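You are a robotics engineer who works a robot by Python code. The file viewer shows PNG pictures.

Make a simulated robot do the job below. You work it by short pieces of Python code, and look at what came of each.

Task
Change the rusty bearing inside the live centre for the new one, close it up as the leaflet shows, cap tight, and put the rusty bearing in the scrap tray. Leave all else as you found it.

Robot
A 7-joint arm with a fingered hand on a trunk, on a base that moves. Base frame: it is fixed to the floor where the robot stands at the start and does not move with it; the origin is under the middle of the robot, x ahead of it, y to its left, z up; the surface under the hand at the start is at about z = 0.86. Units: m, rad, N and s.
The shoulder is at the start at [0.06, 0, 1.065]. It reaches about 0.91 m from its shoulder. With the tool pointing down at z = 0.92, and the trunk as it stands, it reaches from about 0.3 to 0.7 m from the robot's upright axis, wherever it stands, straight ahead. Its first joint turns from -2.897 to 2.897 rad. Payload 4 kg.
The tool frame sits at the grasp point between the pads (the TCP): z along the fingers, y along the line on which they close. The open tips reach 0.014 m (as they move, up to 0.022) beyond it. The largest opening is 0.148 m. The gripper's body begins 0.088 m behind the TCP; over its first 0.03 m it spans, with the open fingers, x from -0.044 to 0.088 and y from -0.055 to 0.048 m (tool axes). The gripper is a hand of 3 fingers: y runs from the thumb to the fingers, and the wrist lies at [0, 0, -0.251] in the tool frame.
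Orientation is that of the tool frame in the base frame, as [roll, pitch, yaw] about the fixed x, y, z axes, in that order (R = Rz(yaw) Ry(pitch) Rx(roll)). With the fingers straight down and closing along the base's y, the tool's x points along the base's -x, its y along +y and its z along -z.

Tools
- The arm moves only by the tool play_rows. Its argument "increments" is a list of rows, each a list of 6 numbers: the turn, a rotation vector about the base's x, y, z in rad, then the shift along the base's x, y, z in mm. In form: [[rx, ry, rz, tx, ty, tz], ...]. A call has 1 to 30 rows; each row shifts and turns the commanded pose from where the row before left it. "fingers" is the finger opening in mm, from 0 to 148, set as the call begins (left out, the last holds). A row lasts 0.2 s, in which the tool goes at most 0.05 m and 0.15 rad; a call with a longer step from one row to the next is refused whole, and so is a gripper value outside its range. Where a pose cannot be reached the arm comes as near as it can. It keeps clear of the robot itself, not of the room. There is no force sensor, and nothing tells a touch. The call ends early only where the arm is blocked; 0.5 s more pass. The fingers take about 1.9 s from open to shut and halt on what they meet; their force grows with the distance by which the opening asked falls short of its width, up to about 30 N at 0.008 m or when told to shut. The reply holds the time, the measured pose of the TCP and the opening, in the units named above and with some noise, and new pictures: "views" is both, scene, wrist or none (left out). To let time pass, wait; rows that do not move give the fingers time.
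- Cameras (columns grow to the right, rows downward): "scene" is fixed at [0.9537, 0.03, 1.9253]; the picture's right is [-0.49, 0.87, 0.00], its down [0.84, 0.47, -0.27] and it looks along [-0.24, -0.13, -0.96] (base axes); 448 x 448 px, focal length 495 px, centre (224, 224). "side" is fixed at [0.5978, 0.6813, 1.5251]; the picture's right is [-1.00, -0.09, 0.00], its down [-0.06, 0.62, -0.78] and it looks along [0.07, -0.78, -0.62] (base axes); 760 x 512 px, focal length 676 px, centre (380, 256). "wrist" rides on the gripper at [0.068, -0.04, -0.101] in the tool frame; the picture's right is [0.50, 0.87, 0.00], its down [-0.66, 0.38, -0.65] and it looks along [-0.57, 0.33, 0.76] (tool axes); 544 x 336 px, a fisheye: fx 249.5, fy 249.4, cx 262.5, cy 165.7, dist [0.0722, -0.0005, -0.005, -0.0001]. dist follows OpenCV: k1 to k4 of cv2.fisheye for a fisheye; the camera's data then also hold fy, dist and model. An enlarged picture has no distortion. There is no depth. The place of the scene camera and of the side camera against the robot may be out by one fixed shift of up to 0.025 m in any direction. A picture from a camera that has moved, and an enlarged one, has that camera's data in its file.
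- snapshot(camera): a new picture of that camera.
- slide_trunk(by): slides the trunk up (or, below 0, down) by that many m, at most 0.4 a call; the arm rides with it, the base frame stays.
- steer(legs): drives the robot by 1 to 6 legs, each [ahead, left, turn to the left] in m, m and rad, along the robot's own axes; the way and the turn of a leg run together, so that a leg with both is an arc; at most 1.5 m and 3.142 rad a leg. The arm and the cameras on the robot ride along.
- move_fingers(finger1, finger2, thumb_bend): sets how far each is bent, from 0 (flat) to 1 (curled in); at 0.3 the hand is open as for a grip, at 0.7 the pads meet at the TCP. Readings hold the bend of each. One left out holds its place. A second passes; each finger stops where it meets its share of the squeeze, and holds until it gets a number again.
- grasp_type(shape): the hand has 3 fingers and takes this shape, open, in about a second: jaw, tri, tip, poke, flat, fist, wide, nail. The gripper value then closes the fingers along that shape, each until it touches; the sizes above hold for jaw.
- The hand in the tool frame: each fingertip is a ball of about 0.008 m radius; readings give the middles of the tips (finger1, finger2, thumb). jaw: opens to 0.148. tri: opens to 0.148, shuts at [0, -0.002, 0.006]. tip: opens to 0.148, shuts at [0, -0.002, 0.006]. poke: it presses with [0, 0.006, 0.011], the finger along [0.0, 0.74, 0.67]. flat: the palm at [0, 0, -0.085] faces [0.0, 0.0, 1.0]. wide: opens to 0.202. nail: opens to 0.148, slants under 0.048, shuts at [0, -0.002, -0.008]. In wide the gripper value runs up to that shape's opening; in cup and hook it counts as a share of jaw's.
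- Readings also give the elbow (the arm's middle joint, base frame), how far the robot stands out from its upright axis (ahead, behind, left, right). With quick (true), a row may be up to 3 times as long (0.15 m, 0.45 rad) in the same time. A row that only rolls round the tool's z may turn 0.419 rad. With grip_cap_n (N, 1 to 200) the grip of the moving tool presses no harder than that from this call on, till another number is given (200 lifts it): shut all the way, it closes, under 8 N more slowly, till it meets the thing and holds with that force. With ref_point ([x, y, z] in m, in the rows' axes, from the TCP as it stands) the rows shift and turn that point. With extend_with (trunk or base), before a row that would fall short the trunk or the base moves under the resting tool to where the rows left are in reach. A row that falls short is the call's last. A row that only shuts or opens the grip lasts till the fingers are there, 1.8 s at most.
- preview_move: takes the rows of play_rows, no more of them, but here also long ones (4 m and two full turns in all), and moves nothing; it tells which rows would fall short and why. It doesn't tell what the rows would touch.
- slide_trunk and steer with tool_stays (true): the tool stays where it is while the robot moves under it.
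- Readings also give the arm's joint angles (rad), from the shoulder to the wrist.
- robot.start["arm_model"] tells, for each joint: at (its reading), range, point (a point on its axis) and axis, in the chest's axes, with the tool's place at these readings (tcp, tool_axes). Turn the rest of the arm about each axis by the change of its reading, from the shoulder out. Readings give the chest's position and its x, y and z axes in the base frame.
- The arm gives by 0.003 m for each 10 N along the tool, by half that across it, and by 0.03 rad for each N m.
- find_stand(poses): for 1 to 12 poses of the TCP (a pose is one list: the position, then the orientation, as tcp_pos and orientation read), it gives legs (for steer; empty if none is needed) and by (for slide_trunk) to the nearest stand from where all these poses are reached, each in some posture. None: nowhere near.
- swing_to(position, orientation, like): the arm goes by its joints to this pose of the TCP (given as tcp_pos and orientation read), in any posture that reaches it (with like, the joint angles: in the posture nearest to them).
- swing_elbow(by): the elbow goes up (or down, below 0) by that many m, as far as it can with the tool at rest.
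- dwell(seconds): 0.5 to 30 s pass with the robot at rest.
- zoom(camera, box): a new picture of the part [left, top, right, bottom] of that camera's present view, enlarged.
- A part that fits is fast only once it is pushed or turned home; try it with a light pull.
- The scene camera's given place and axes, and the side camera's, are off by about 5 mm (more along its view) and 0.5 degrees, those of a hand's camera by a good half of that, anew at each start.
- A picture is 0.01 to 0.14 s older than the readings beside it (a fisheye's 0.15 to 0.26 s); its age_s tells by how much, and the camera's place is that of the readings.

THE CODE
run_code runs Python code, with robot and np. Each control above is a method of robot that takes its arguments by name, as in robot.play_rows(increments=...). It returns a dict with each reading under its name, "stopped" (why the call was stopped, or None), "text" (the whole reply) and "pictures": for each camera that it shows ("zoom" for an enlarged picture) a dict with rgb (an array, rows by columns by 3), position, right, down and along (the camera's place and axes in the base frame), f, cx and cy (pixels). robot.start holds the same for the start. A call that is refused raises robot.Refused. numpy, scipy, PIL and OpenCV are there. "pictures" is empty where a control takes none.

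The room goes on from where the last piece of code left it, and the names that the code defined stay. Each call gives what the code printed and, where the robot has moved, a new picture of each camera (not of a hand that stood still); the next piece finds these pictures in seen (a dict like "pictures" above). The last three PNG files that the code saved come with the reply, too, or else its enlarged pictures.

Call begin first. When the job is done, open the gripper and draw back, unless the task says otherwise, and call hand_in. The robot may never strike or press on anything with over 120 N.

Request:
begin()

```text
The code runs in /workdir/runs/start0.
t: 0.0
tcp_pos: [0.3818, -0.1031, 1.1444]
orientation: [3.141, -0.001, -3.141]
width: 0.148
shape: jaw
bend: [0.3, 0.3, 0.3]
fingertips: [[0.0711, 0.0409, 0.0063], [-0.0714, 0.0405, 0.0063], [-0.0003, -0.0817, 0.0053]]
joint angles: [-1.011, -0.208, -1.143, 1.78, -0.19, 1.45, -1.67]
elbow: [0.058, -0.0648, 1.3993]
trunk travel left (down, up): [-0.5, 0.09]
robot x, y, heading: [-0.0014, 0.0025, 0.0]
stands out: [0.465, 0.285, 0.314, 0.261]
chest position: [0.0001, 0.0005, 1.0641]
chest axes: [[1.0, 0.0, 0.0], [0.0, 1.0, 0.0], [0.0, 0.0, 1.0]]
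at 0 s; pictures: scene, wrist, side
```

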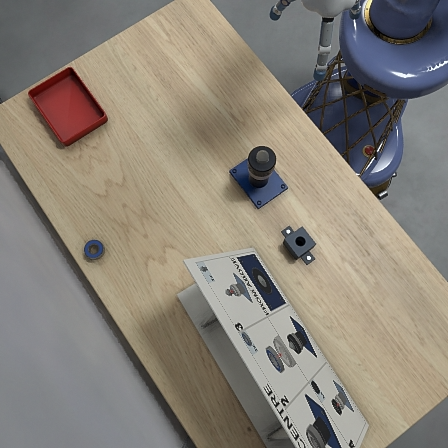

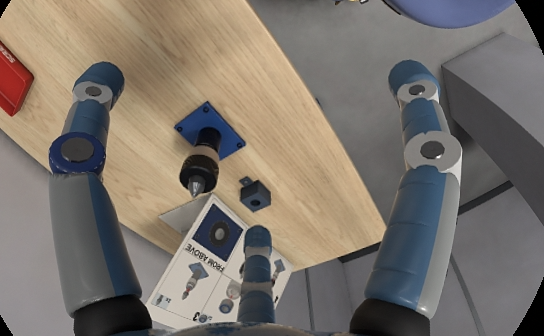

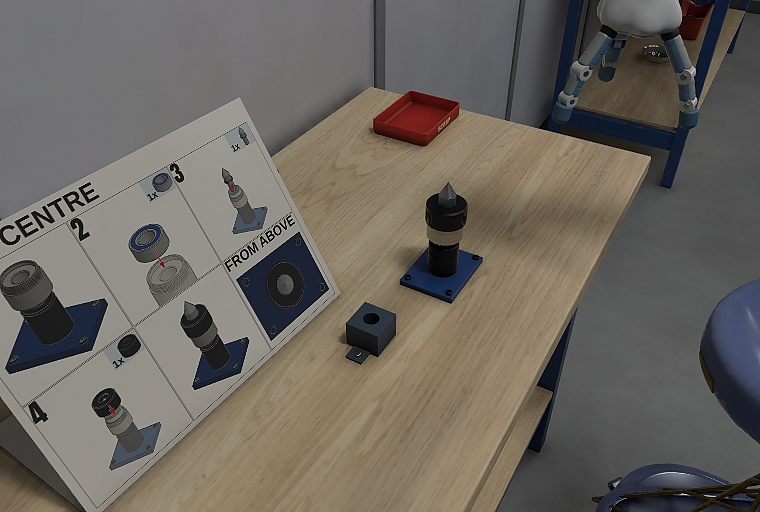

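```python
from PIL import Image
import cv2
def save(p,name):
    Image.fromarray(p['rgb'] if isinstance(p,dict) else p).save(name)
print(robot.start['arm_model'])
for k,p in robot.start['pictures'].items():
    print(k,{a:b for a,b in p.items() if a!='rgb'})
r=robot.zoom(camera='side',box=[0,90,350,512]); save(r['pictures']['zoom'],'a.png'); print(r['text'])
r=robot.zoom(camera='side',box=[380,170,510,310]); save(r['pictures']['zoom'],'b.png')
r=robot.zoom(camera='scene',box=[170,240,380,448]); save(r['pictures']['zoom'],'c.png')
```

```text
{'at': [-1.01107, -0.20839, -1.14267, 1.78024, -0.19094, 1.45089, -1.67115], 'range': [[-2.86234, 2.86234], [-1.46608, 2.05949], [-2.56563, 2.56563], [0.03491, 2.56563], [-2.86234, 2.86234], [-2.00713, 2.00713], [-3.00197, 3.00197]], 'point': [[0.06, 0.0, -0.1617], [0.06, 0.0, 0.0002], [0.0489, -0.0177, 0.099], [0.059, -0.0641, 0.3326], [0.1648, -0.0817, 0.3559], [0.3821, -0.1035, 0.3296], [0.3821, -0.1036, 0.2596]], 'axis': [[0.0, 0.0, -1.0], [-0.8474, 0.5309, 0.0], [-0.1098, -0.1754, 0.9784], [0.1207, 0.9747, 0.1882], [0.9879, -0.0993, -0.1194], [0.1, 0.995, -0.0003], [0.0002, -0.0003, -1.0]], 'slides': [False, False, False, False, False, False, False], 'tcp': [0.3821, -0.1036, 0.0789], 'tool_axes': [[-1.0, -0.0002, -0.0002], [-0.0002, 1.0, -0.0003], [0.0002, -0.0003, -1.0]]}
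scene {'position': array([0.9537, 0.03  , 1.9253]), 'right': array([-0.4914,  0.8709,  0.    ]), 'down': array([ 0.8383,  0.473 , -0.2711]), 'along': array([-0.2361, -0.1332, -0.9626]), 'f': 495.3, 'cx': 224.0, 'cy': 224.0, 'age_s': 0.093}
wrist {'position': array([ 0.3138, -0.1428,  1.2449]), 'right': array([-0.4996,  0.8663,  0.0019]), 'down': array([0.6555, 0.3766, 0.6547]), 'along': array([ 0.5664,  0.3283, -0.7559]), 'f': 249.5, 'cx': 262.5, 'cy': 165.7, 'fy': 249.4, 'dist': array([ 0.0722, -0.0005, -0.005 , -0.0001]), 'model': 'fisheye', 'age_s': 0.25}
side {'position': array([0.5978, 0.6813, 1.5251]), 'right': array([-0.9956, -0.0934,  0.    ]), 'down': array([-0.0581,  0.6198, -0.7826]), 'along': array([ 0.0731, -0.7792, -0.6225]), 'f': 675.5, 'cx': 380.0, 'cy': 256.0, 'age_s': 0.114}
1.21 times; it has an f, cx and cy of its own
at 0 s; pictures: a.png, b.png, c.png
```

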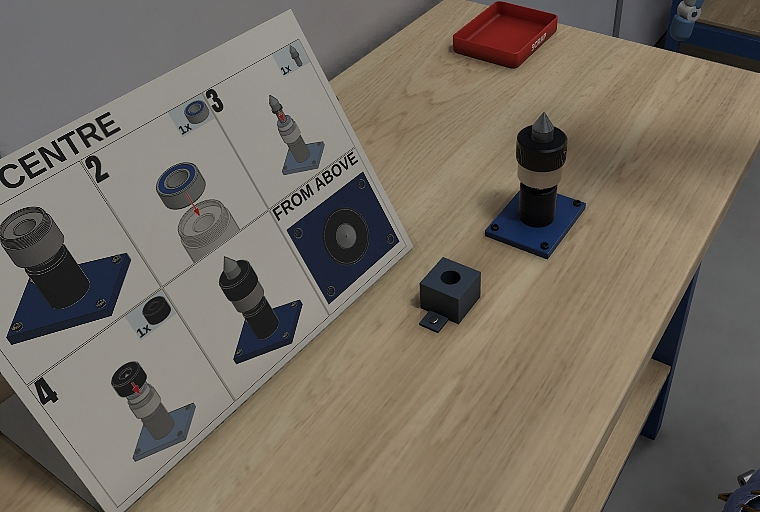

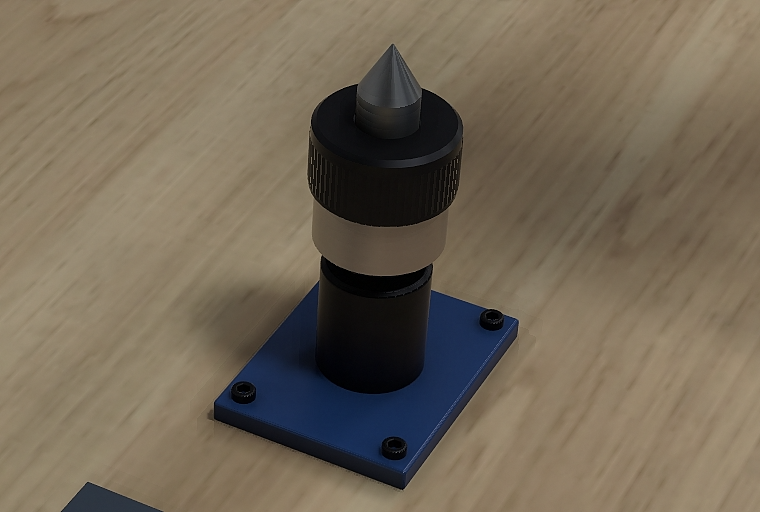

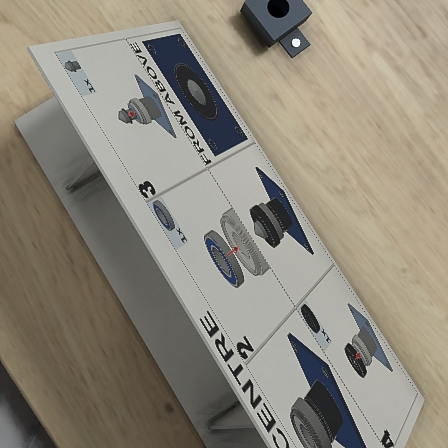

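```python
r=robot.zoom(camera='side',box=[90,160,230,310]); save(r['pictures']['zoom'],'a.png')
r=robot.zoom(camera='side',box=[190,110,310,250]); save(r['pictures']['zoom'],'b.png')
r=robot.zoom(camera='side',box=[0,230,130,390]); save(r['pictures']['zoom'],'c.png')
```

```text
at 0 s; pictures: a.png, b.png, c.png
```

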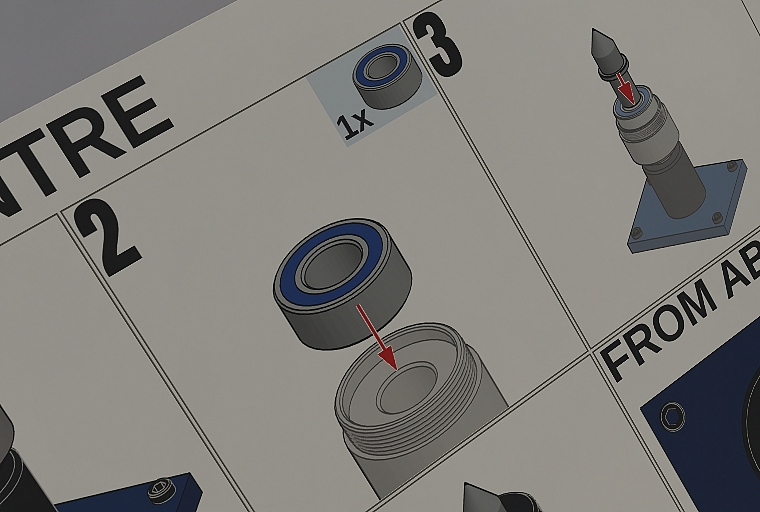

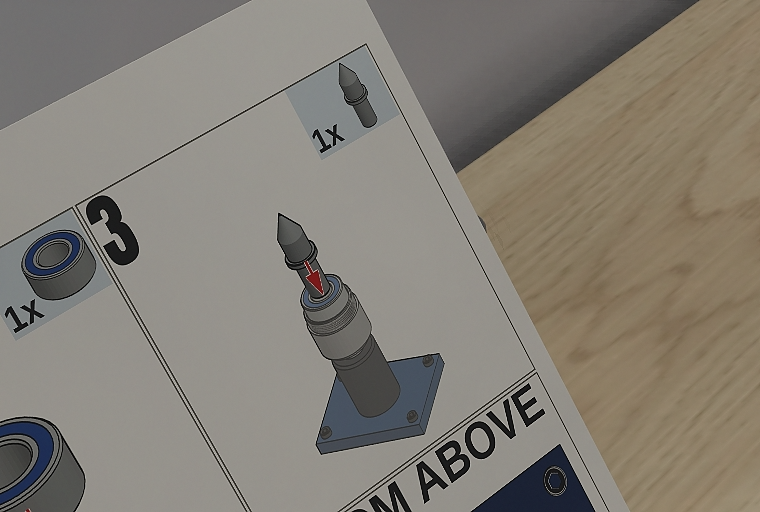

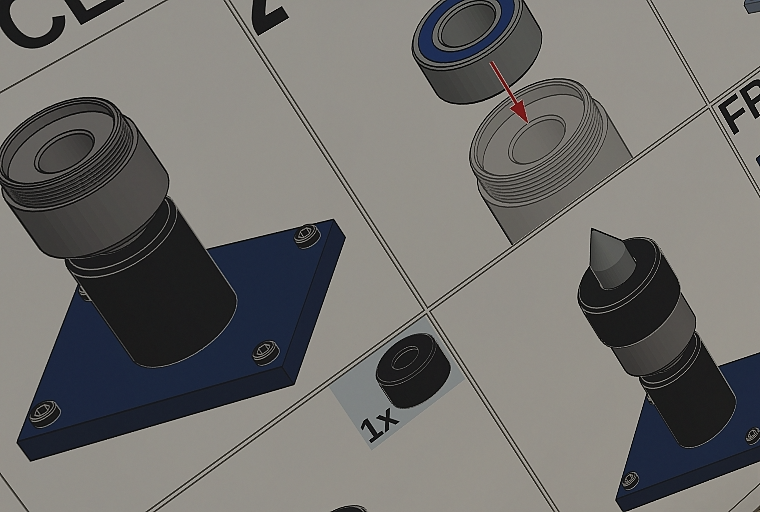

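```python
r=robot.zoom(camera='side',box=[60,320,200,480]); save(r['pictures']['zoom'],'a.png')
r=robot.zoom(camera='scene',box=[60,215,130,285]); save(r['pictures']['zoom'],'b.png')
r=robot.zoom(camera='scene',box=[215,135,335,275]); save(r['pictures']['zoom'],'c.png')
```

```text
at 0 s; pictures: a.png, b.png, c.png
```

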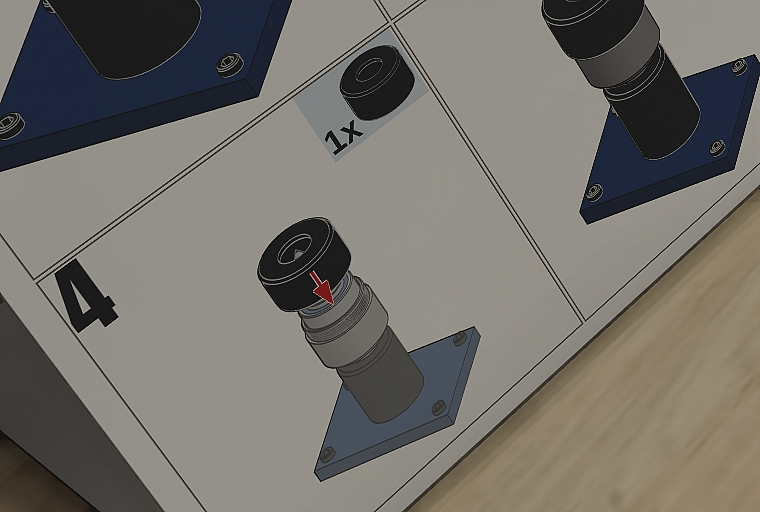

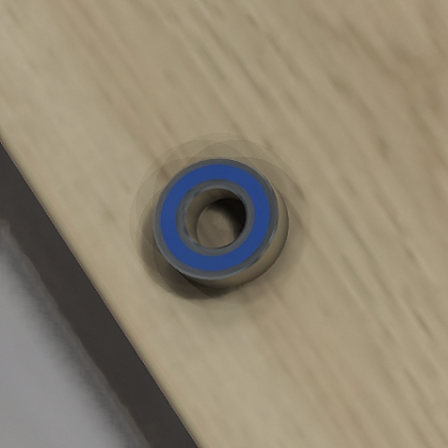

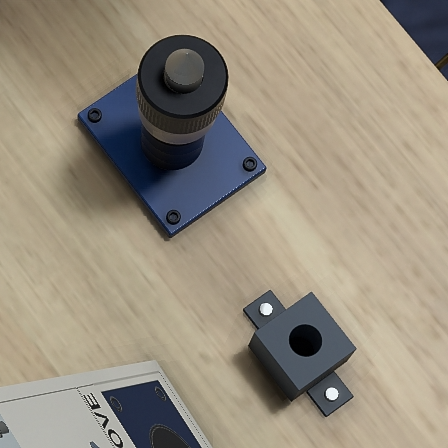

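```python
from scipy.spatial.transform import Rotation as Rot
from scipy.optimize import least_squares
np.set_printoptions(precision=4,suppress=True,linewidth=150)
def camR(p): return np.array([p['right'],p['down'],p['along']],float)
def ray(p,u,v):
    if p.get('model')=='fisheye':
        K=np.array([[p['f'],0,p['cx']],[0,p['fy'],p['cy']],[0,0,1]])
        xy=cv2.fisheye.undistortPoints(np.array([[[u,v]]],float),K,np.array(p['dist'],float))[0,0]
        d=np.array([xy[0],xy[1],1])
    else:
        d=np.array([(u-p['cx'])/p['f'],(v-p['cy'])/p.get('fy',p['f']),1])
    d=camR(p).T@d
    return np.array(p['position'],float),d/np.linalg.norm(d)
def proj(p,X):
    X=np.atleast_2d(X); c=(X-np.array(p['position']))@camR(p).T
    if p.get('model')=='fisheye':
        r=np.hypot(c[:,0],c[:,1]); th=np.arctan2(r,c[:,2]); k=p['dist']
        td=th*(1+k[0]*th**2+k[1]*th**4+k[2]*th**6+k[3]*th**8)
        return np.c_[p['cx']+p['f']*td*c[:,0]/r,p['cy']+p['fy']*td*c[:,1]/r]
    return np.c_[p['cx']+p['f']*c[:,0]/c[:,2],p['cy']+p.get('fy',p['f'])*c[:,1]/c[:,2]]
def onz(p,u,v,z):
    o,d=ray(p,u,v); return o+d*(z-o[2])/d[2]
def tri(rays):
    A=np.zeros((3,3));b=np.zeros(3)
    for o,d in rays:
        M=np.eye(3)-np.outer(d,d);A+=M;b+=M@o
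    X=np.linalg.solve(A,b)
    return X,[round(float(np.linalg.norm(np.cross(X-o,d))),4) for o,d in rays]
zs=robot.zoom(camera='side',box=[380,170,510,310])['pictures']['zoom']
zc=r['pictures']['zoom']
S0=robot.start['pictures']
print({a:b for a,b in zs.items() if a!='rgb'})
print('tip',tri([ray(zs,392,43),ray(zc,185,65)]))
print('bolts')
for a,b in [((243,389),(173,216)),((394,445),(250,163)),((491,316),(0,0))]:
    print(tri([ray(zs,*a),ray(zc,*b)]))
print('tip w',tri([ray(zs,392,43),ray(S0['wrist'],194,197)]))
print('hole',tri([ray(S0['side'],371.5,318),ray(zc,305,340)]))
print('bearing',onz(S0['scene'],93.5,248.5,0.875))
print('tray',[onz(S0['scene'],*a,0.885) for a in [(28,93),(71,67),(108,118),(65,146)]])
print('leaflet',tri([ray(S0['side'],240,98),ray(S0['scene'],184,260)]),tri([ray(S0['side'],340,295),ray(S0['scene'],253,249)]))
print('table',[onz(S0['scene'],*a,0.86) for a in [(0,103),(188,0),(210,0),(447,298),(198,447),(375,447),(447,395)]])
```

```text
{'position': array([0.5978, 0.6813, 1.5251]), 'right': array([-0.9956, -0.0934,  0.    ]), 'down': array([-0.0581,  0.6198, -0.7826]), 'along': array([ 0.0731, -0.7792, -0.6225]), 'f': 2470.6, 'cx': 142.3, 'cy': 314.5, 'age_s': 0.114}
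tip (array([ 0.5788, -0.0952,  1.0387]), [0.0002, 0.0002])
bolts
(array([ 0.6243, -0.0686,  0.8936]), [0.004, 0.004])
(array([ 0.5643, -0.0406,  0.8936]), [0.004, 0.004])
(array([ 0.5047, -0.2815,  0.7759]), [0.0131, 0.0131])
tip w (array([ 0.5749, -0.1018,  1.0296]), [0.0056, 0.0056])
hole (array([0.6647, 0.0493, 0.9188]), [0.0037, 0.0037])
bearing [ 0.8836 -0.3351  0.875 ]
tray [array([ 0.6462, -0.674 ,  0.885 ]), array([ 0.5383, -0.6252,  0.885 ]), array([ 0.6082, -0.4742,  0.885 ]), array([ 0.7158, -0.521 ,  0.885 ])]
leaflet (array([ 0.8488, -0.1031,  1.1452]), [0.0029, 0.0029]) (array([ 0.719 , -0.0311,  0.8822]), [0.0032, 0.0032])
table [array([ 0.6938, -0.7337,  0.86  ]), array([ 0.2188, -0.4905,  0.86  ]), array([ 0.1911, -0.4414,  0.86  ]), array([0.601, 0.38 , 0.86 ]), array([1.1178, 0.0634, 0.86  ]), array([0.9454, 0.3691, 0.86  ]), array([0.7843, 0.4558, 0.86  ])]
at 0 s; pictures: 011_zoom.png
```

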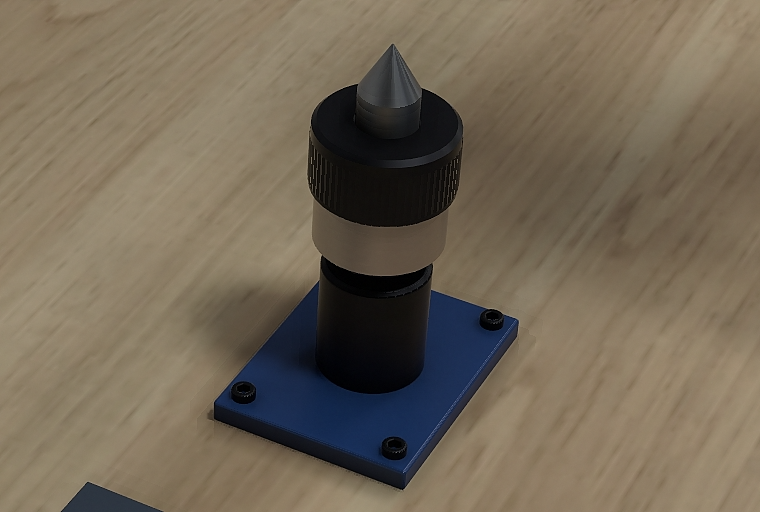

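```python
import pickle
def Rrpy(o): return Rot.from_euler('xyz',o).as_matrix()
def Rdown(yaw): return Rrpy([np.pi,0,np.pi+yaw])   # yaw 0 = start
ST={'p':np.array([0.382,-0.1035,1.144]),'R':Rdown(0),'last':robot.start}
def show(r,extra=True):
    R=Rrpy(r['orientation']); 
    yaw=np.arctan2(-R[1,0],-R[0,0])
    print('t',r['t'],'tcp',np.array(r['tcp_pos']),'err_mm',np.round((np.array(r['tcp_pos'])-ST['p'])*1e3,1),'roterr',np.round(Rot.from_matrix(R@ST['R'].T).as_rotvec(),3),'yaw',round(yaw,3),'w',r['width'],'stop',r['stopped'])
    if extra: print('   q',r['joint angles'] if 'joint angles' in r else None)
def mkrows(p0,R0,p1,R1,step=0.03,rstep=0.12):
    dp=np.array(p1)-p0; rv=Rot.from_matrix(R1@R0.T).as_rotvec()
    n=max(1,int(np.ceil(max(np.linalg.norm(dp)/step,np.linalg.norm(rv)/rstep)-1e-9)))
    return [list(map(float,np.r_[rv/n,dp/n*1e3]))]*n
def play(rows,quiet=False,**kw):
    r=None
    for i in range(0,len(rows),30):
        ch=rows[i:i+30]
        r=robot.play_rows(increments=ch,**kw)
        for row in ch:
            ST['p']=ST['p']+np.array(row[3:])/1e3; ST['R']=Rot.from_rotvec(row[:3]).as_matrix()@ST['R']
        ST['last']=r
        if r['stopped']:
            print('STOPPED',r['text']); break
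    if not quiet: show(r)
    return r
def goto(p=None,R=None,step=0.03,rstep=0.12,**kw):
    p=ST['p'] if p is None else np.array(p,float); R=ST['R'] if R is None else R
    return play(mkrows(ST['p'],ST['R'],p,R,step,rstep),**kw)
print(robot.start.keys())
print(robot.find_stand(poses=[[0.885,-0.335,0.875,np.pi,0,np.pi]])['text'])
print(robot.preview_move(increments=[[0,0,0,195,3,-20]])['text'])
```

```text
dict_keys(['stopped', 'text', 't', 'tcp_pos', 'orientation', 'width', 'shape', 'bend', 'fingertips', 'joint angles', 'elbow', 'trunk travel left (down, up)', 'robot x, y, heading', 'stands out', 'chest position', 'chest axes', 'pictures', 'arm_model'])
legs: None
by: None
every row is in reach
fingertips at the last pose, as now bent (base frame): [[0.506, -0.06, 1.118], [0.648, -0.06, 1.118], [0.577, -0.183, 1.118]]
at 0 s; pictures: scene, wrist, side
```

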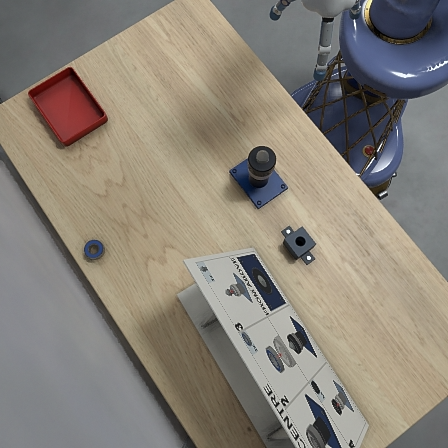

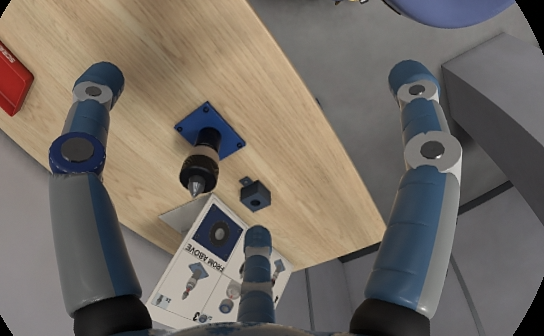

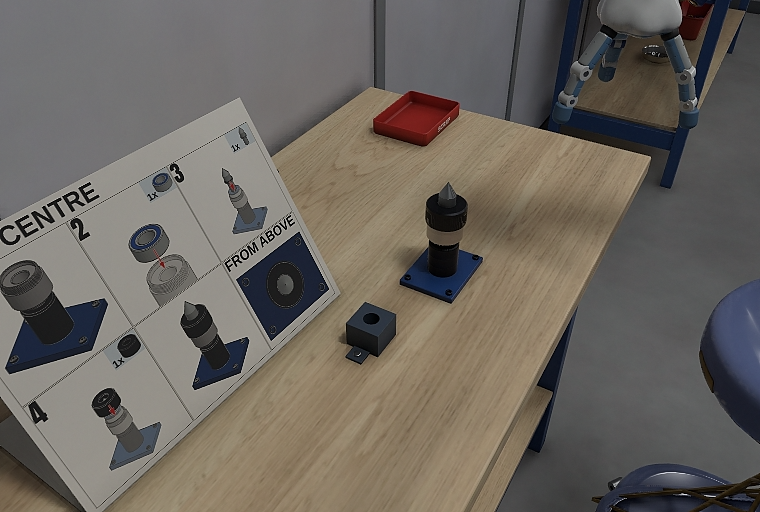

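```python
TH=np.arctan2(-0.447,0.894)
nrm=np.array([np.cos(TH),np.sin(TH),0]); tng=np.array([-np.sin(TH),np.cos(TH),0])
def rpy(R): return list(map(float,Rot.from_matrix(R).as_euler('xyz')))
def Rtilt(yaw,tilt,az):
    # fingers lean toward azimuth az
    ax=np.array([np.sin(az),-np.cos(az),0])
    return Rot.from_rotvec(ax*tilt).as_matrix()@Rdown(yaw)
for az in [TH,TH+np.pi/2]:
  for tl in [0,10,20,30,40,50,60]:
    R=Rtilt(az,np.radians(tl),az)
    print(round(az,2),tl,R[:,2],robot.find_stand(poses=[[0.885,-0.335,0.875]+rpy(R)])['text'].replace('\n',' | '))
r=goto([0.577,-0.10,1.10])
z=robot.zoom(camera='wrist',box=[170,60,370,260]); save(z['pictures']['zoom'],'a.png'); print(z.keys()); print({a:b for a,b in z['pictures']['zoom'].items() if a!='rgb'})
```

```text
-0.46 0 [ 0.  0. -1.] legs: None | by: None
-0.46 10 [ 0.1553 -0.0777 -0.9848] legs: None | by: None
-0.46 20 [ 0.3059 -0.153  -0.9397] legs: None | by: None
-0.46 30 [ 0.4472 -0.2236 -0.866 ] legs: [[0.15, 0.0, 0.0]] | by: 0.0
-0.46 40 [ 0.5749 -0.2875 -0.766 ] legs: [[0.15, 0.0, 0.0]] | by: 0.0
-0.46 50 [ 0.6852 -0.3426 -0.6428] legs: [[0.15, 0.0, 0.0]] | by: 0.0
-0.46 60 [ 0.7746 -0.3873 -0.5   ] legs: [[0.15, 0.0, 0.0]] | by: 0.0
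1.11 0 [-0.  0. -1.] legs: None | by: None
1.11 10 [ 0.0777  0.1553 -0.9848] legs: None | by: None
1.11 20 [ 0.153   0.3059 -0.9397] legs: [[0.375, -0.825, 0.0]] | by: -0.1
1.11 30 [ 0.2236  0.4472 -0.866 ] legs: [[0.375, -0.825, 0.0]] | by: -0.1
1.11 40 [ 0.2875  0.5749 -0.766 ] legs: [[0.375, -0.825, 0.0]] | by: -0.1
1.11 50 [ 0.3426  0.6852 -0.6428] legs: [[0.375, -0.825, 0.0]] | by: -0.1
1.11 60 [ 0.3873  0.7746 -0.5   ] legs: [[0.3, -0.825, 0.0]] | by: 0.0
t 2.5 tcp [ 0.5769 -0.101   1.1014] err_mm [-0.1 -1.   1.4] roterr [0.001 0.001 0.001] yaw 0.001 w 0.148 stop None
   q [-0.328, 0.698, -1.009, 1.108, 0.574, 1.606, -2.101]
dict_keys(['stopped', 'text', '2.47 times; it has an f, cx and cy of its own', 'pictures'])
{'position': array([ 0.5085, -0.1404,  1.2037]), 'right': array([-0.4999,  0.8661,  0.0004]), 'down': array([0.6557, 0.3781, 0.6535]), 'along': array([ 0.5659,  0.327 , -0.757 ]), 'f': 615.6, 'cx': 249.4, 'cy': 288.7, 'age_s': 0.225}
at 2 s; pictures: scene, wrist, side, a.png
```

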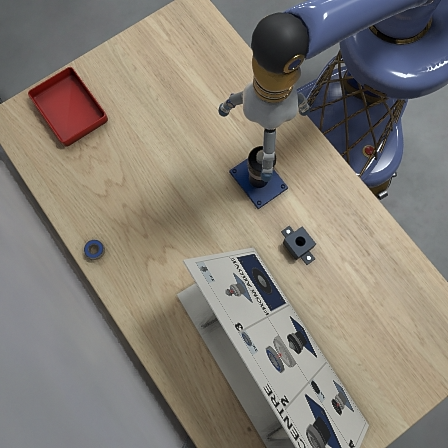

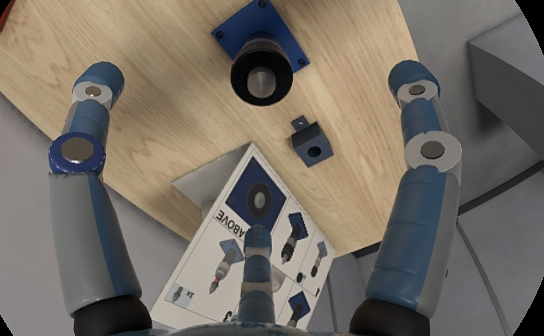

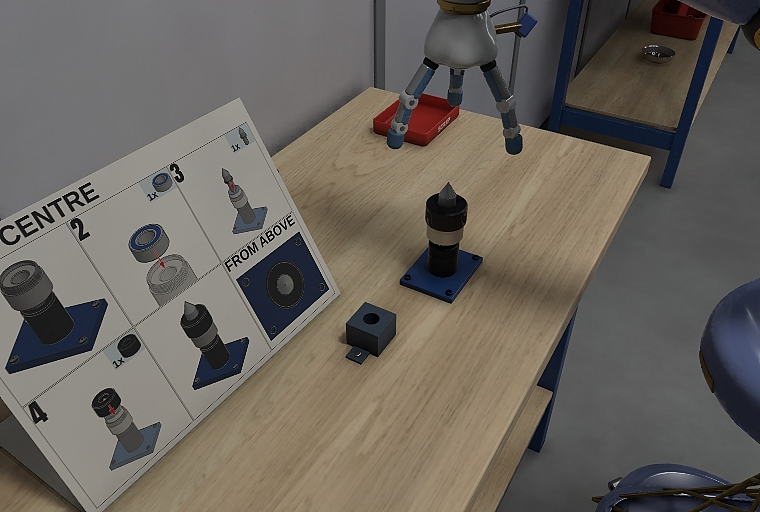

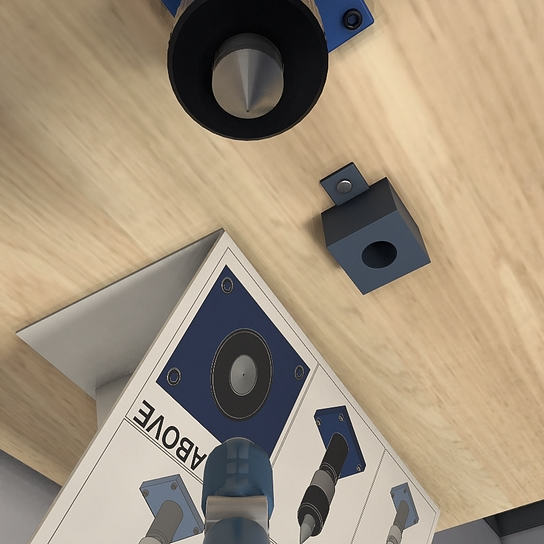

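```python
def pose_avg(n=4):
    P=[];Rs=[]
    for i in range(n):
        r=robot.play_rows(increments=[[0]*6]); P.append(r['tcp_pos']); Rs.append(Rrpy(r['orientation']))
    ST['last']=r
    return np.mean(P,0),Rot.from_matrix(np.array(Rs)).mean().as_matrix(),np.std(P,0)
def wzoom(X,half=60,name=None):
    p=robot.snapshot(camera='wrist')['pictures']['wrist']
    u,v=proj(p,X)[0]
    u=np.clip(u,half,544-half); v=np.clip(v,half,336-half)
    z=robot.zoom(camera='wrist',box=[int(u-half),int(v-half),int(u+half),int(v+half)])['pictures']['zoom']
    if name: save(z,name)
    return z
OBS=[]
for yaw in [0.6,-0.4,-1.4,-2.4,-3.4,-4.4]:
    while True:
        cur=np.arctan2(-ST['R'][1,0],-ST['R'][0,0]); d=(yaw-cur+np.pi)%(2*np.pi)-np.pi
        break
    goto([0.577,-0.10,1.08],Rdown(yaw))
    P,R,s=pose_avg(3)
    z=wzoom([0.577,-0.10,0.97],85)
    OBS.append(dict(P=P,R=R,z=z)); print(P,s,z['position'],z['f'])
def mosaic(ims,cols,name,sz=None):
    ims=[i['rgb'] if isinstance(i,dict) else i for i in ims]
    if sz: ims=[cv2.resize(i,sz,interpolation=cv2.INTER_AREA) for i in ims]
    while len(ims)%cols: ims.append(np.zeros_like(ims[0]))
    save(np.vstack([np.hstack(ims[i:i+cols]) for i in range(0,len(ims),cols)]),name)
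mosaic([o['z'] for o in OBS[:2]],2,'a.png');mosaic([o['z'] for o in OBS[2:4]],2,'b.png');mosaic([o['z'] for o in OBS[4:]],2,'c.png')
```

```text
t 4.1 tcp [ 0.5758 -0.0997  1.0804] err_mm [-1.2  0.3  0.4] roterr [0.001 0.003 0.003] yaw 0.603 w 0.148 stop None
   q [-0.295, 0.661, -0.88, 1.169, 0.492, 1.522, -2.667]
[ 0.5759 -0.0998  1.0803] [0.0001 0.     0.0001] [ 0.5423 -0.1713  1.1829] 679.3
t 7.7 tcp [ 0.5778 -0.0984  1.0801] err_mm [0.8 1.6 0.1] roterr [-0.001  0.001 -0.007] yaw -0.407 w 0.148 stop None
   q [-0.377, 0.74, -1.086, 1.171, 0.637, 1.567, -1.742]
[ 0.5776 -0.0988  1.0801] [0. 0. 0.] [ 0.4996 -0.1094  1.1817] 679.3
t 10.8 tcp [ 0.5774 -0.0986  1.0802] err_mm [0.4 1.4 0.2] roterr [-0.003  0.002  0.001] yaw -1.399 w 0.148 stop None
   q [-0.429, 0.829, -1.271, 1.171, 0.778, 1.632, -0.822]
[ 0.5774 -0.0984  1.0801] [0. 0. 0.] [ 0.526  -0.0387  1.182 ] 679.3
t 13.9 tcp [ 0.5778 -0.1001  1.0798] err_mm [ 0.8 -0.1 -0.2] roterr [-0.001 -0.002  0.   ] yaw -2.4 w 0.148 stop None
   q [-0.457, 0.927, -1.449, 1.171, 0.93, 1.714, 0.108]
[ 0.5777 -0.1004  1.0796] [0. 0. 0.] [ 0.6006 -0.0235  1.1815] 679.3
t 17.0 tcp [ 0.5762 -0.1007  1.0791] err_mm [-0.8 -0.7 -0.9] roterr [-0.     0.002 -0.004] yaw 2.88 w 0.148 stop None
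   q [-0.459, 0.977, -1.529, 1.168, 1.0, 1.759, 1.082]
[ 0.576  -0.1007  1.0793] [0. 0. 0.] [ 0.6536 -0.0786  1.1812] 679.3
t 20.1 tcp [ 0.5761 -0.1005  1.0793] err_mm [-0.9 -0.5 -0.7] roterr [ 0.005  0.001 -0.002] yaw 1.882 w 0.148 stop None
   q [-0.461, 0.986, -1.538, 1.173, 1.016, 1.765, 2.072]
[ 0.5762 -0.1004  1.0793] [0. 0. 0.] [ 0.6364 -0.1531  1.1805] 679.3
at 21 s; pictures: scene, wrist, side, a.png, b.png, c.png
```

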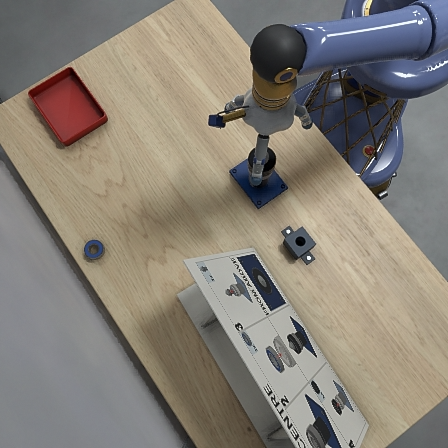

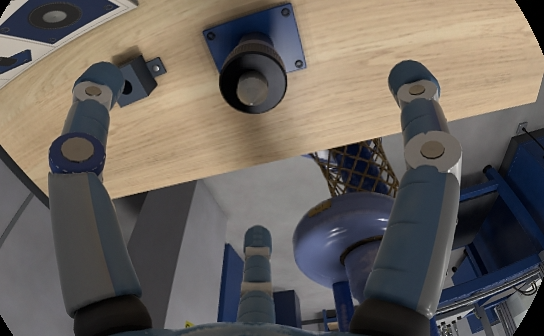

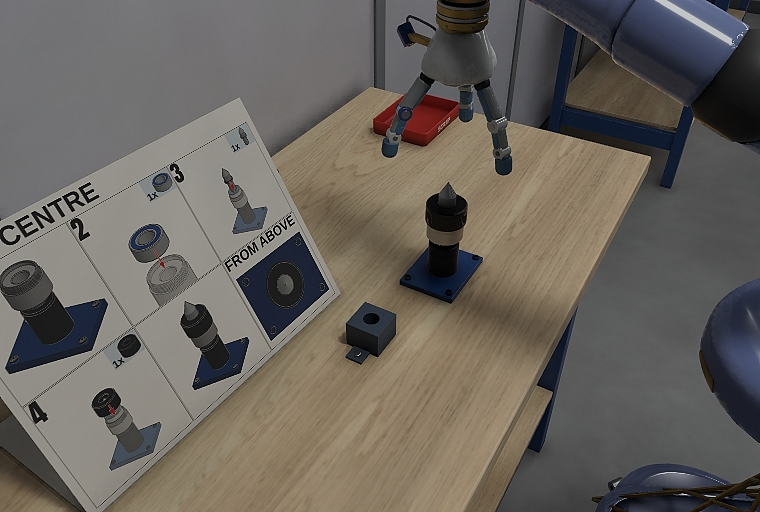

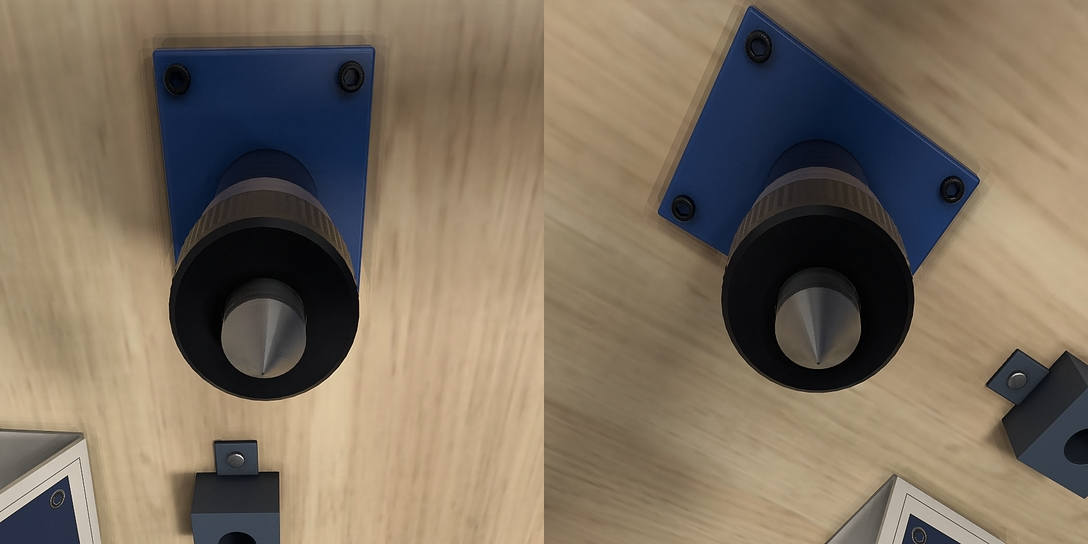

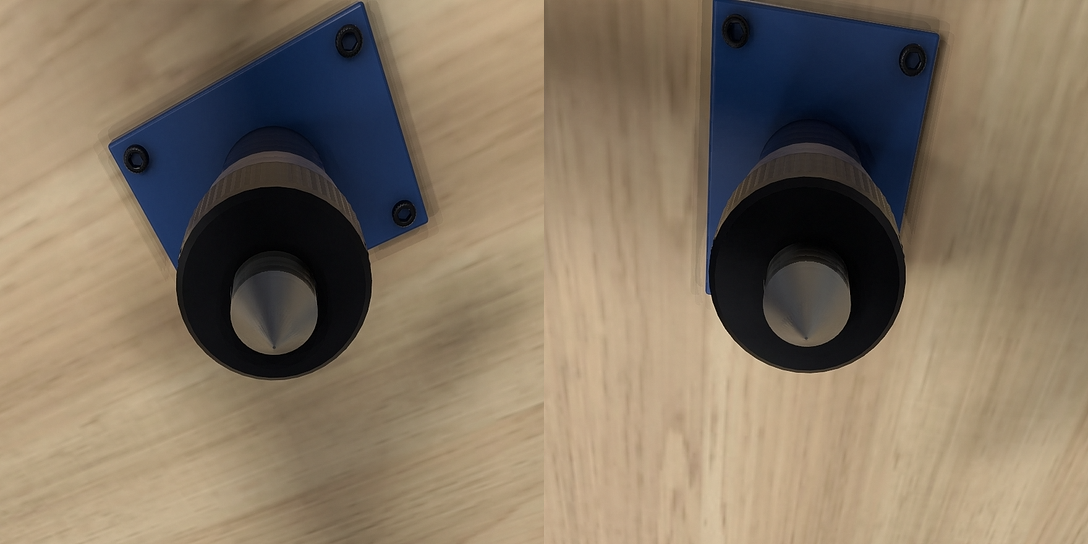

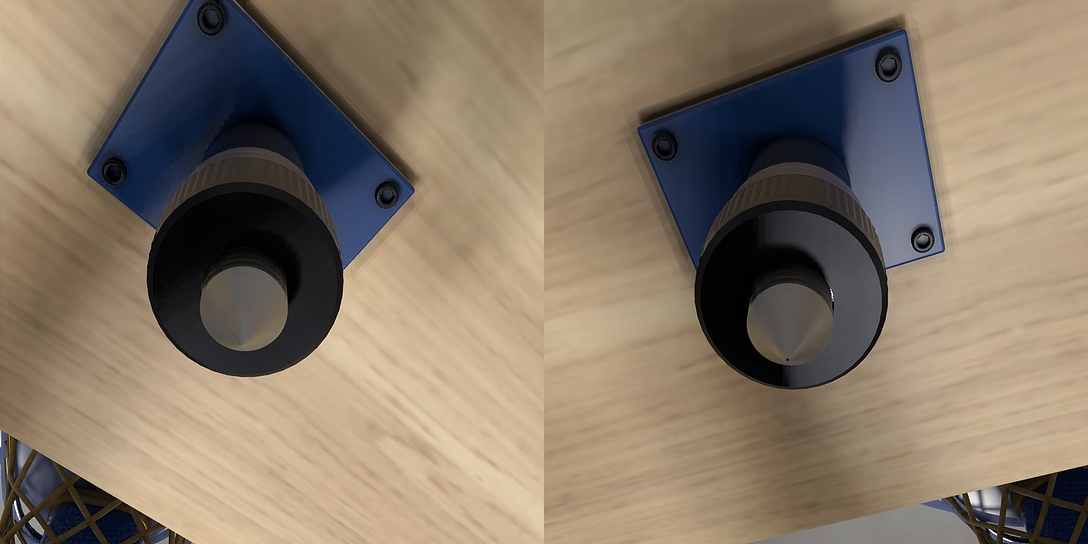

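```python
goto([0.577,-0.10,1.10],Rdown(-3.0)); goto(None,Rdown(-1.5)); goto(None,Rdown(-0.4))
print(robot.swing_elbow(by=0.1)['text'])
poses=[([0.50,-0.17,1.07],Rdown(-0.4)),
       ([0.50,-0.14,1.06],Rtilt(-0.4,0.45,0.3)),
       ([0.52,-0.02,1.08],Rtilt(-1.0,0.4,-1.0)),
       ([0.56,-0.18,1.08],Rtilt(0.4,0.35,1.4))]
for p,R in poses:
    print(robot.preview_move(increments=mkrows(ST['p'],ST['R'],p,R))['text'].split('\n')[0])
    goto([ST['p'][0],ST['p'][1],1.11],quiet=True); goto([p[0],p[1],1.11],R,quiet=True); goto(p,R)
    P,Rm,s=pose_avg(3)
    z=wzoom([0.577,-0.10,0.96],85)
    OBS.append(dict(P=P,R=Rm,z=z))
mosaic([o['z'] for o in OBS[6:8]],2,'a.png');mosaic([o['z'] for o in OBS[8:10]],2,'b.png')
```

```text
t 23.7 tcp [ 0.5775 -0.1     1.1007] err_mm [ 0.5 -0.   0.7] roterr [-0.001  0.002 -0.002] yaw -3.002 w 0.148 stop None
   q [-0.414, 0.838, -1.318, 1.105, 0.81, 1.707, 0.782]
t 26.8 tcp [ 0.5779 -0.1002  1.1006] err_mm [ 0.9 -0.2  0.6] roterr [-0.002 -0.003 -0.002] yaw -1.502 w 0.148 stop None
   q [-0.347, 0.719, -1.059, 1.107, 0.613, 1.618, -0.62]
t 29.2 tcp [ 0.578  -0.1     1.0988] err_mm [ 1.  -0.  -1.2] roterr [ 0.001  0.001 -0.002] yaw -0.402 w 0.148 stop None
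   q [-0.257, 0.642, -0.829, 1.105, 0.459, 1.567, -1.632]
t: 30.5
tcp_pos: [0.5785, -0.0999, 1.099]
orientation: [-3.141, 0.0, 2.737]
width: 0.148
shape: jaw
bend: [0.3, 0.3, 0.3]
fingertips: [[0.0711, 0.0409, 0.0063], [-0.0714, 0.0405, 0.0063], [-0.0003, -0.0817, 0.0053]]
joint angles: [-0.003, 0.55, -0.339, 1.107, 0.175, 1.511, -1.464]
elbow: [0.2651, -0.0095, 1.3342]
out of reach, approached as far as the arm can: row 1
trunk travel left (down, up): [-0.5, 0.09]
robot x, y, heading: [-0.0014, 0.0025, 0.0]
stands out: [0.669, 0.285, 0.314, 0.261]
chest position: [-0.0009, 0.0005, 1.0642]
chest axes: [[1.0, 0.0, -0.0001], [0.0, 1.0, 0.0], [0.0001, 0.0, 1.0]]
every row is in reach
t 33.2 tcp [ 0.4998 -0.1703  1.0702] err_mm [-0.2 -0.3  0.2] roterr [-0.001  0.    -0.004] yaw -0.404 w 0.148 stop None
   q [0.099, 0.37, -0.365, 1.475, 0.134, 1.323, -1.641]
every row is in reach
t 37.1 tcp [ 0.5007 -0.1392  1.0611] err_mm [0.7 0.8 1.1] roterr [ 0.002 -0.003 -0.001] yaw -0.454 w 0.148 stop None
   q [0.173, 0.108, -0.323, 1.923, 0.476, 0.841, -1.929]
every row is in reach
t 41.0 tcp [ 0.5197 -0.0197  1.079 ] err_mm [-0.3  0.3 -1. ] roterr [-0.006  0.    -0.005] yaw -1.004 w 0.148 stop None
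   q [-0.23, 0.182, -0.086, 1.747, -0.403, 1.079, -0.251]
every row is in reach
t 46.1 tcp [ 0.5609 -0.1807  1.0779] err_mm [ 0.9 -0.7 -2.1] roterr [ 0.003  0.004 -0.004] yaw 0.368 w 0.148 stop None
   q [0.499, 0.639, -0.002, 1.042, 0.332, 1.583, -2.484]
at 47 s; pictures: scene, wrist, side, a.png, b.png
```

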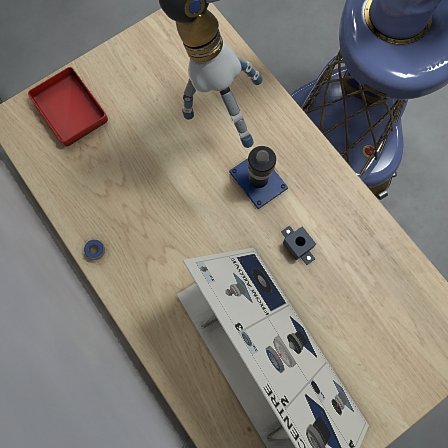

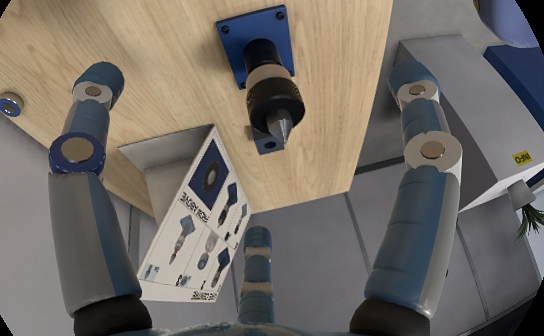

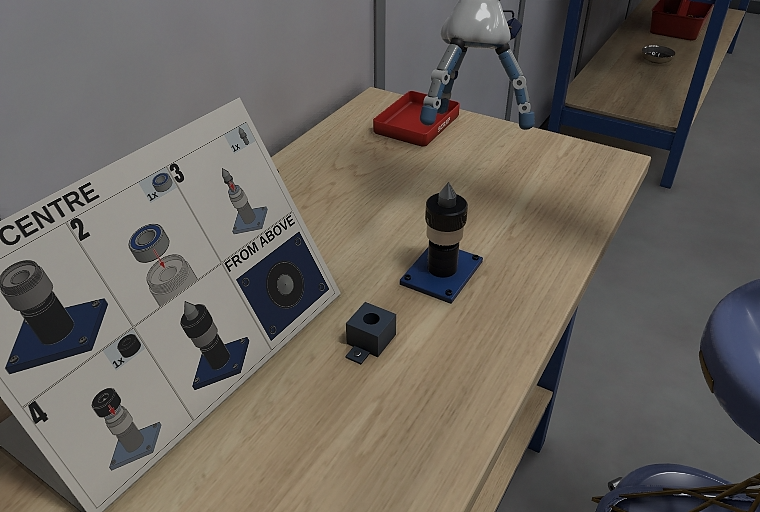

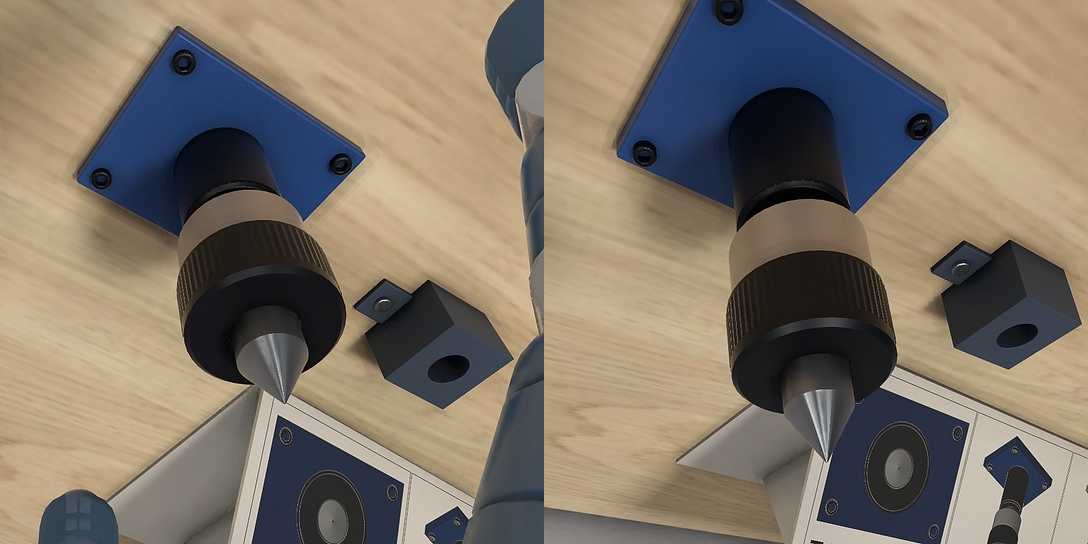

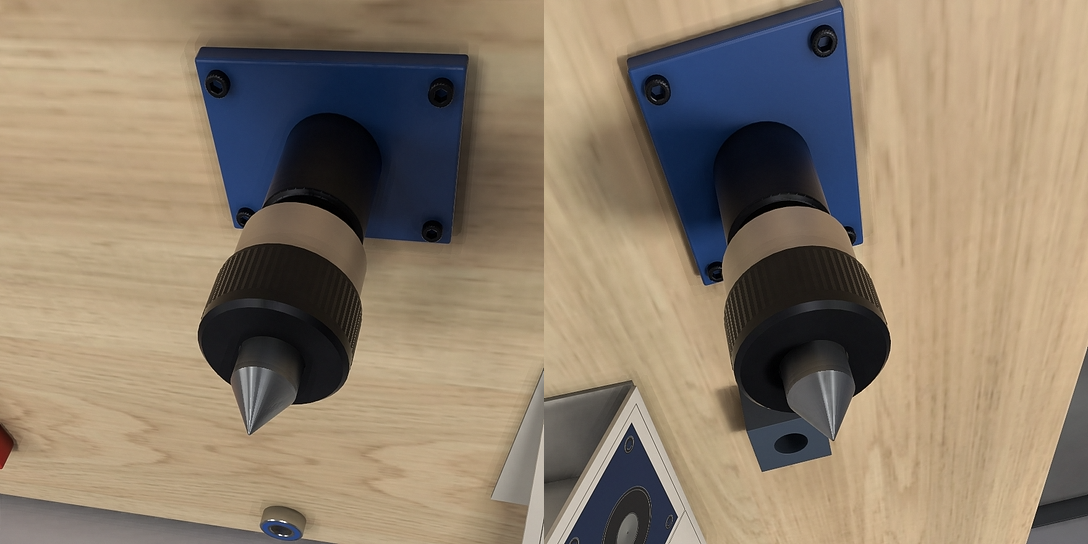

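```python
feat={0:dict(tip=(263,374),b=[(176,79),(350,77)],hb=(235.5,460)),
1:dict(tip=(274.5,363.5),b=[(214,47),(139,208),(407,189)],hb=(472,381)),
2:dict(tip=(273.5,347.5),b=[(136,159),(348,41),(403,213)]),
3:dict(tip=(262,338),b=[(190,32),(368,61)]),
4:dict(tip=(241.5,344),b=[(114,172),(210,18),(386,195)]),
5:dict(tip=(243,359),b=[(120,146),(344,65),(378,239)]),
6:dict(tip=(285,402.5),b=[(183,62),(101,178.5),(341,164)],hb=(384,305.5),hole=(448.5,369),hc1=(513,358),hc2=(443.5,409),hc3=(385,379),hc4=(456,324)),
7:dict(tip=(282,461),b=[(184,10),(100,153),(375,127)],hb=(416,269.5),hole=(473,335.5),hc1=(537,323),hc2=(464,369),hc3=(409,347),hc4=(482,297)),
8:dict(tip=(249,434),b=[(217,84),(440,93),(432,231)]),
9:dict(tip=(288.5,440),b=[(112,90),(279,41.5)],hole=(246.5,443),hc1=(287,455),hc2=(217,471)),
}
B0={'A':[0.526,-0.12],'B':[0.585,-0.15],'C':[0.62,-0.075],'D':[0.56,-0.045]}
meas=[]
for i,f in feat.items():
    for k,v in f.items():
        if k=='b':
            for uv in v:
                X=onz(OBS[i]['z'],*uv,0.88); nm=min(B0,key=lambda n:np.linalg.norm(X[:2]-B0[n])); meas.append((i,nm,uv))
        else: meas.append((i,k,v))
names=sorted(set(m[1] for m in meas))
def corr(p,d):
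    q=dict(p); R=camR(p)  # rows: axes
    q['position']=np.array(p['position'])+R.T@d[:3]
    R2=Rot.from_rotvec(d[3:6]).as_matrix()@R
    q['right'],q['down'],q['along']=R2
    return q
X0=np.array([tri([ray(OBS[i]['z'],*uv) for i,n,uv in meas if n==nm])[0] for nm in names])
def res(x):
    d=x[:6];X=x[6:].reshape(-1,3)
    o=[(proj(corr(OBS[i]['z'],d),X[names.index(n)])[0]-uv)/(1.0 if n=='tip' else 1.5) for i,n,uv in meas]
    return np.r_[np.concatenate(o),d[:3]/0.003,d[3:]/0.006]
s=least_squares(res,np.r_[np.zeros(6),X0.ravel()],x_scale=0.001)
DW=s.x[:6]; PT=dict(zip(names,s.x[6:].reshape(-1,3)))
cov=np.linalg.inv(s.jac.T@s.jac); sd=np.sqrt(np.diag(cov))
print(DW,sd[:6],np.sqrt(np.mean(s.fun**2)))
for j,n in enumerate(names): print(n,PT[n],sd[6+3*j:9+3*j])
for m,e in zip(meas,s.fun[:-6].reshape(-1,2)): print(m,np.round(e,1))
```

```text
[ 0.0037 -0.0015 -0.0008  0.0049  0.0021 -0.0055] [0.0003 0.0006 0.0008 0.0017 0.0016 0.0014] 1.1172718511133404
A [ 0.5298 -0.1233  0.8724] [0.0003 0.0002 0.0006]
B [ 0.5898 -0.1517  0.8718] [0.0003 0.0003 0.0008]
C [ 0.6292 -0.0678  0.8708] [0.0003 0.0003 0.0011]
D [ 0.5691 -0.0393  0.8724] [0.0003 0.0003 0.0007]
hb [0.6538 0.0164 0.8695] [0.0012 0.0011 0.0018]
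hc1 [0.6602 0.0831 0.8975] [0.0018 0.0021 0.0019]
hc2 [0.7044 0.0636 0.8969] [0.0022 0.002  0.002 ]
hc3 [0.6813 0.0183 0.8995] [0.0052 0.0034 0.0045]
hc4 [0.6358 0.0368 0.902 ] [0.0041 0.0035 0.0041]
hole [0.6719 0.0517 0.8974] [0.0019 0.0018 0.0018]
tip [ 0.5793 -0.0954  1.0196] [0.0001 0.0001 0.0006]
(0, 'tip', (263, 374)) [-3.9 -1. ]
(0, 'B', (176, 79)) [-1.6  0.1]
(0, 'A', (350, 77)) [-2.1  0.1]
(0, 'hb', (235.5, 460)) [-0.7  0. ]
(1, 'tip', (274.5, 363.5)) [-0.  -2.7]
(1, 'A', (214, 47)) [ 0.2 -0.8]
(1, 'B', (139, 208)) [ 0.1 -0.8]
(1, 'D', (407, 189)) [ 1.2 -0.7]
(1, 'hb', (472, 381)) [ 0.8 -1. ]
(2, 'tip', (273.5, 347.5)) [ 3.7 -0.6]
(2, 'A', (136, 159)) [2.1 0.7]
(2, 'D', (348, 41)) [2.3 0.1]
(2, 'C', (403, 213)) [ 1.7 -0.4]
(3, 'tip', (262, 338)) [0.3 2.1]
(3, 'D', (190, 32)) [0.9 1. ]
(3, 'C', (368, 61)) [-0.1  0.7]
(4, 'tip', (241.5, 344)) [ 1.2 -0.9]
(4, 'D', (114, 172)) [0.2 0.2]
(4, 'C', (210, 18)) [ 1.1 -0.3]
(4, 'B', (386, 195)) [ 1.3 -0.5]
(5, 'tip', (243, 359)) [-1.9  3.6]
(5, 'C', (120, 146)) [-0.8  0.9]
(5, 'B', (344, 65)) [-1.   1.3]
(5, 'A', (378, 239)) [-0.8  1.5]
(6, 'tip', (285, 402.5)) [-1.2  0.1]
(6, 'A', (183, 62)) [-0.3  0.3]
(6, 'B', (101, 178.5)) [-0.8 -0.1]
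(6, 'D', (341, 164)) [-0.1 -0. ]
(6, 'hb', (384, 305.5)) [-0.3  0.4]
(6, 'hole', (448.5, 369)) [-0.  0.]
(6, 'hc1', (513, 358)) [0.2 0.4]
(6, 'hc2', (443.5, 409)) [-0.4  0.1]
(6, 'hc3', (385, 379)) [-0.2 -0. ]
(6, 'hc4', (456, 324)) [-0.4 -0.1]
(7, 'tip', (282, 461)) [ 0.1 -1.5]
(7, 'A', (184, 10)) [-0.6 -2.4]
(7, 'B', (100, 153)) [-0.9 -0.8]
(7, 'D', (375, 127)) [ 0.5 -0.8]
(7, 'hb', (416, 269.5)) [-0.2  0.2]
(7, 'hole', (473, 335.5)) [-0.3 -0.6]
(7, 'hc1', (537, 323)) [-0.2 -0.3]
(7, 'hc2', (464, 369)) [-0.  -0.7]
(7, 'hc3', (409, 347)) [0.2 0.1]
(7, 'hc4', (482, 297)) [0.4 0.1]
(8, 'tip', (249, 434)) [-1.5  0.2]
(8, 'A', (217, 84)) [-1.7  1. ]
(8, 'D', (440, 93)) [-1.1  0.2]
(8, 'C', (432, 231)) [-1.3 -1. ]
(9, 'tip', (288.5, 440)) [3.  0.1]
(9, 'B', (112, 90)) [1.3 0.7]
(9, 'A', (279, 41.5)) [0.9 1. ]
(9, 'hole', (246.5, 443)) [0.2 0.7]
(9, 'hc1', (287, 455)) [ 0.1 -0.2]
(9, 'hc2', (217, 471)) [0.3 0.9]
at 47 s; pictures: none, as the robot has not moved
```

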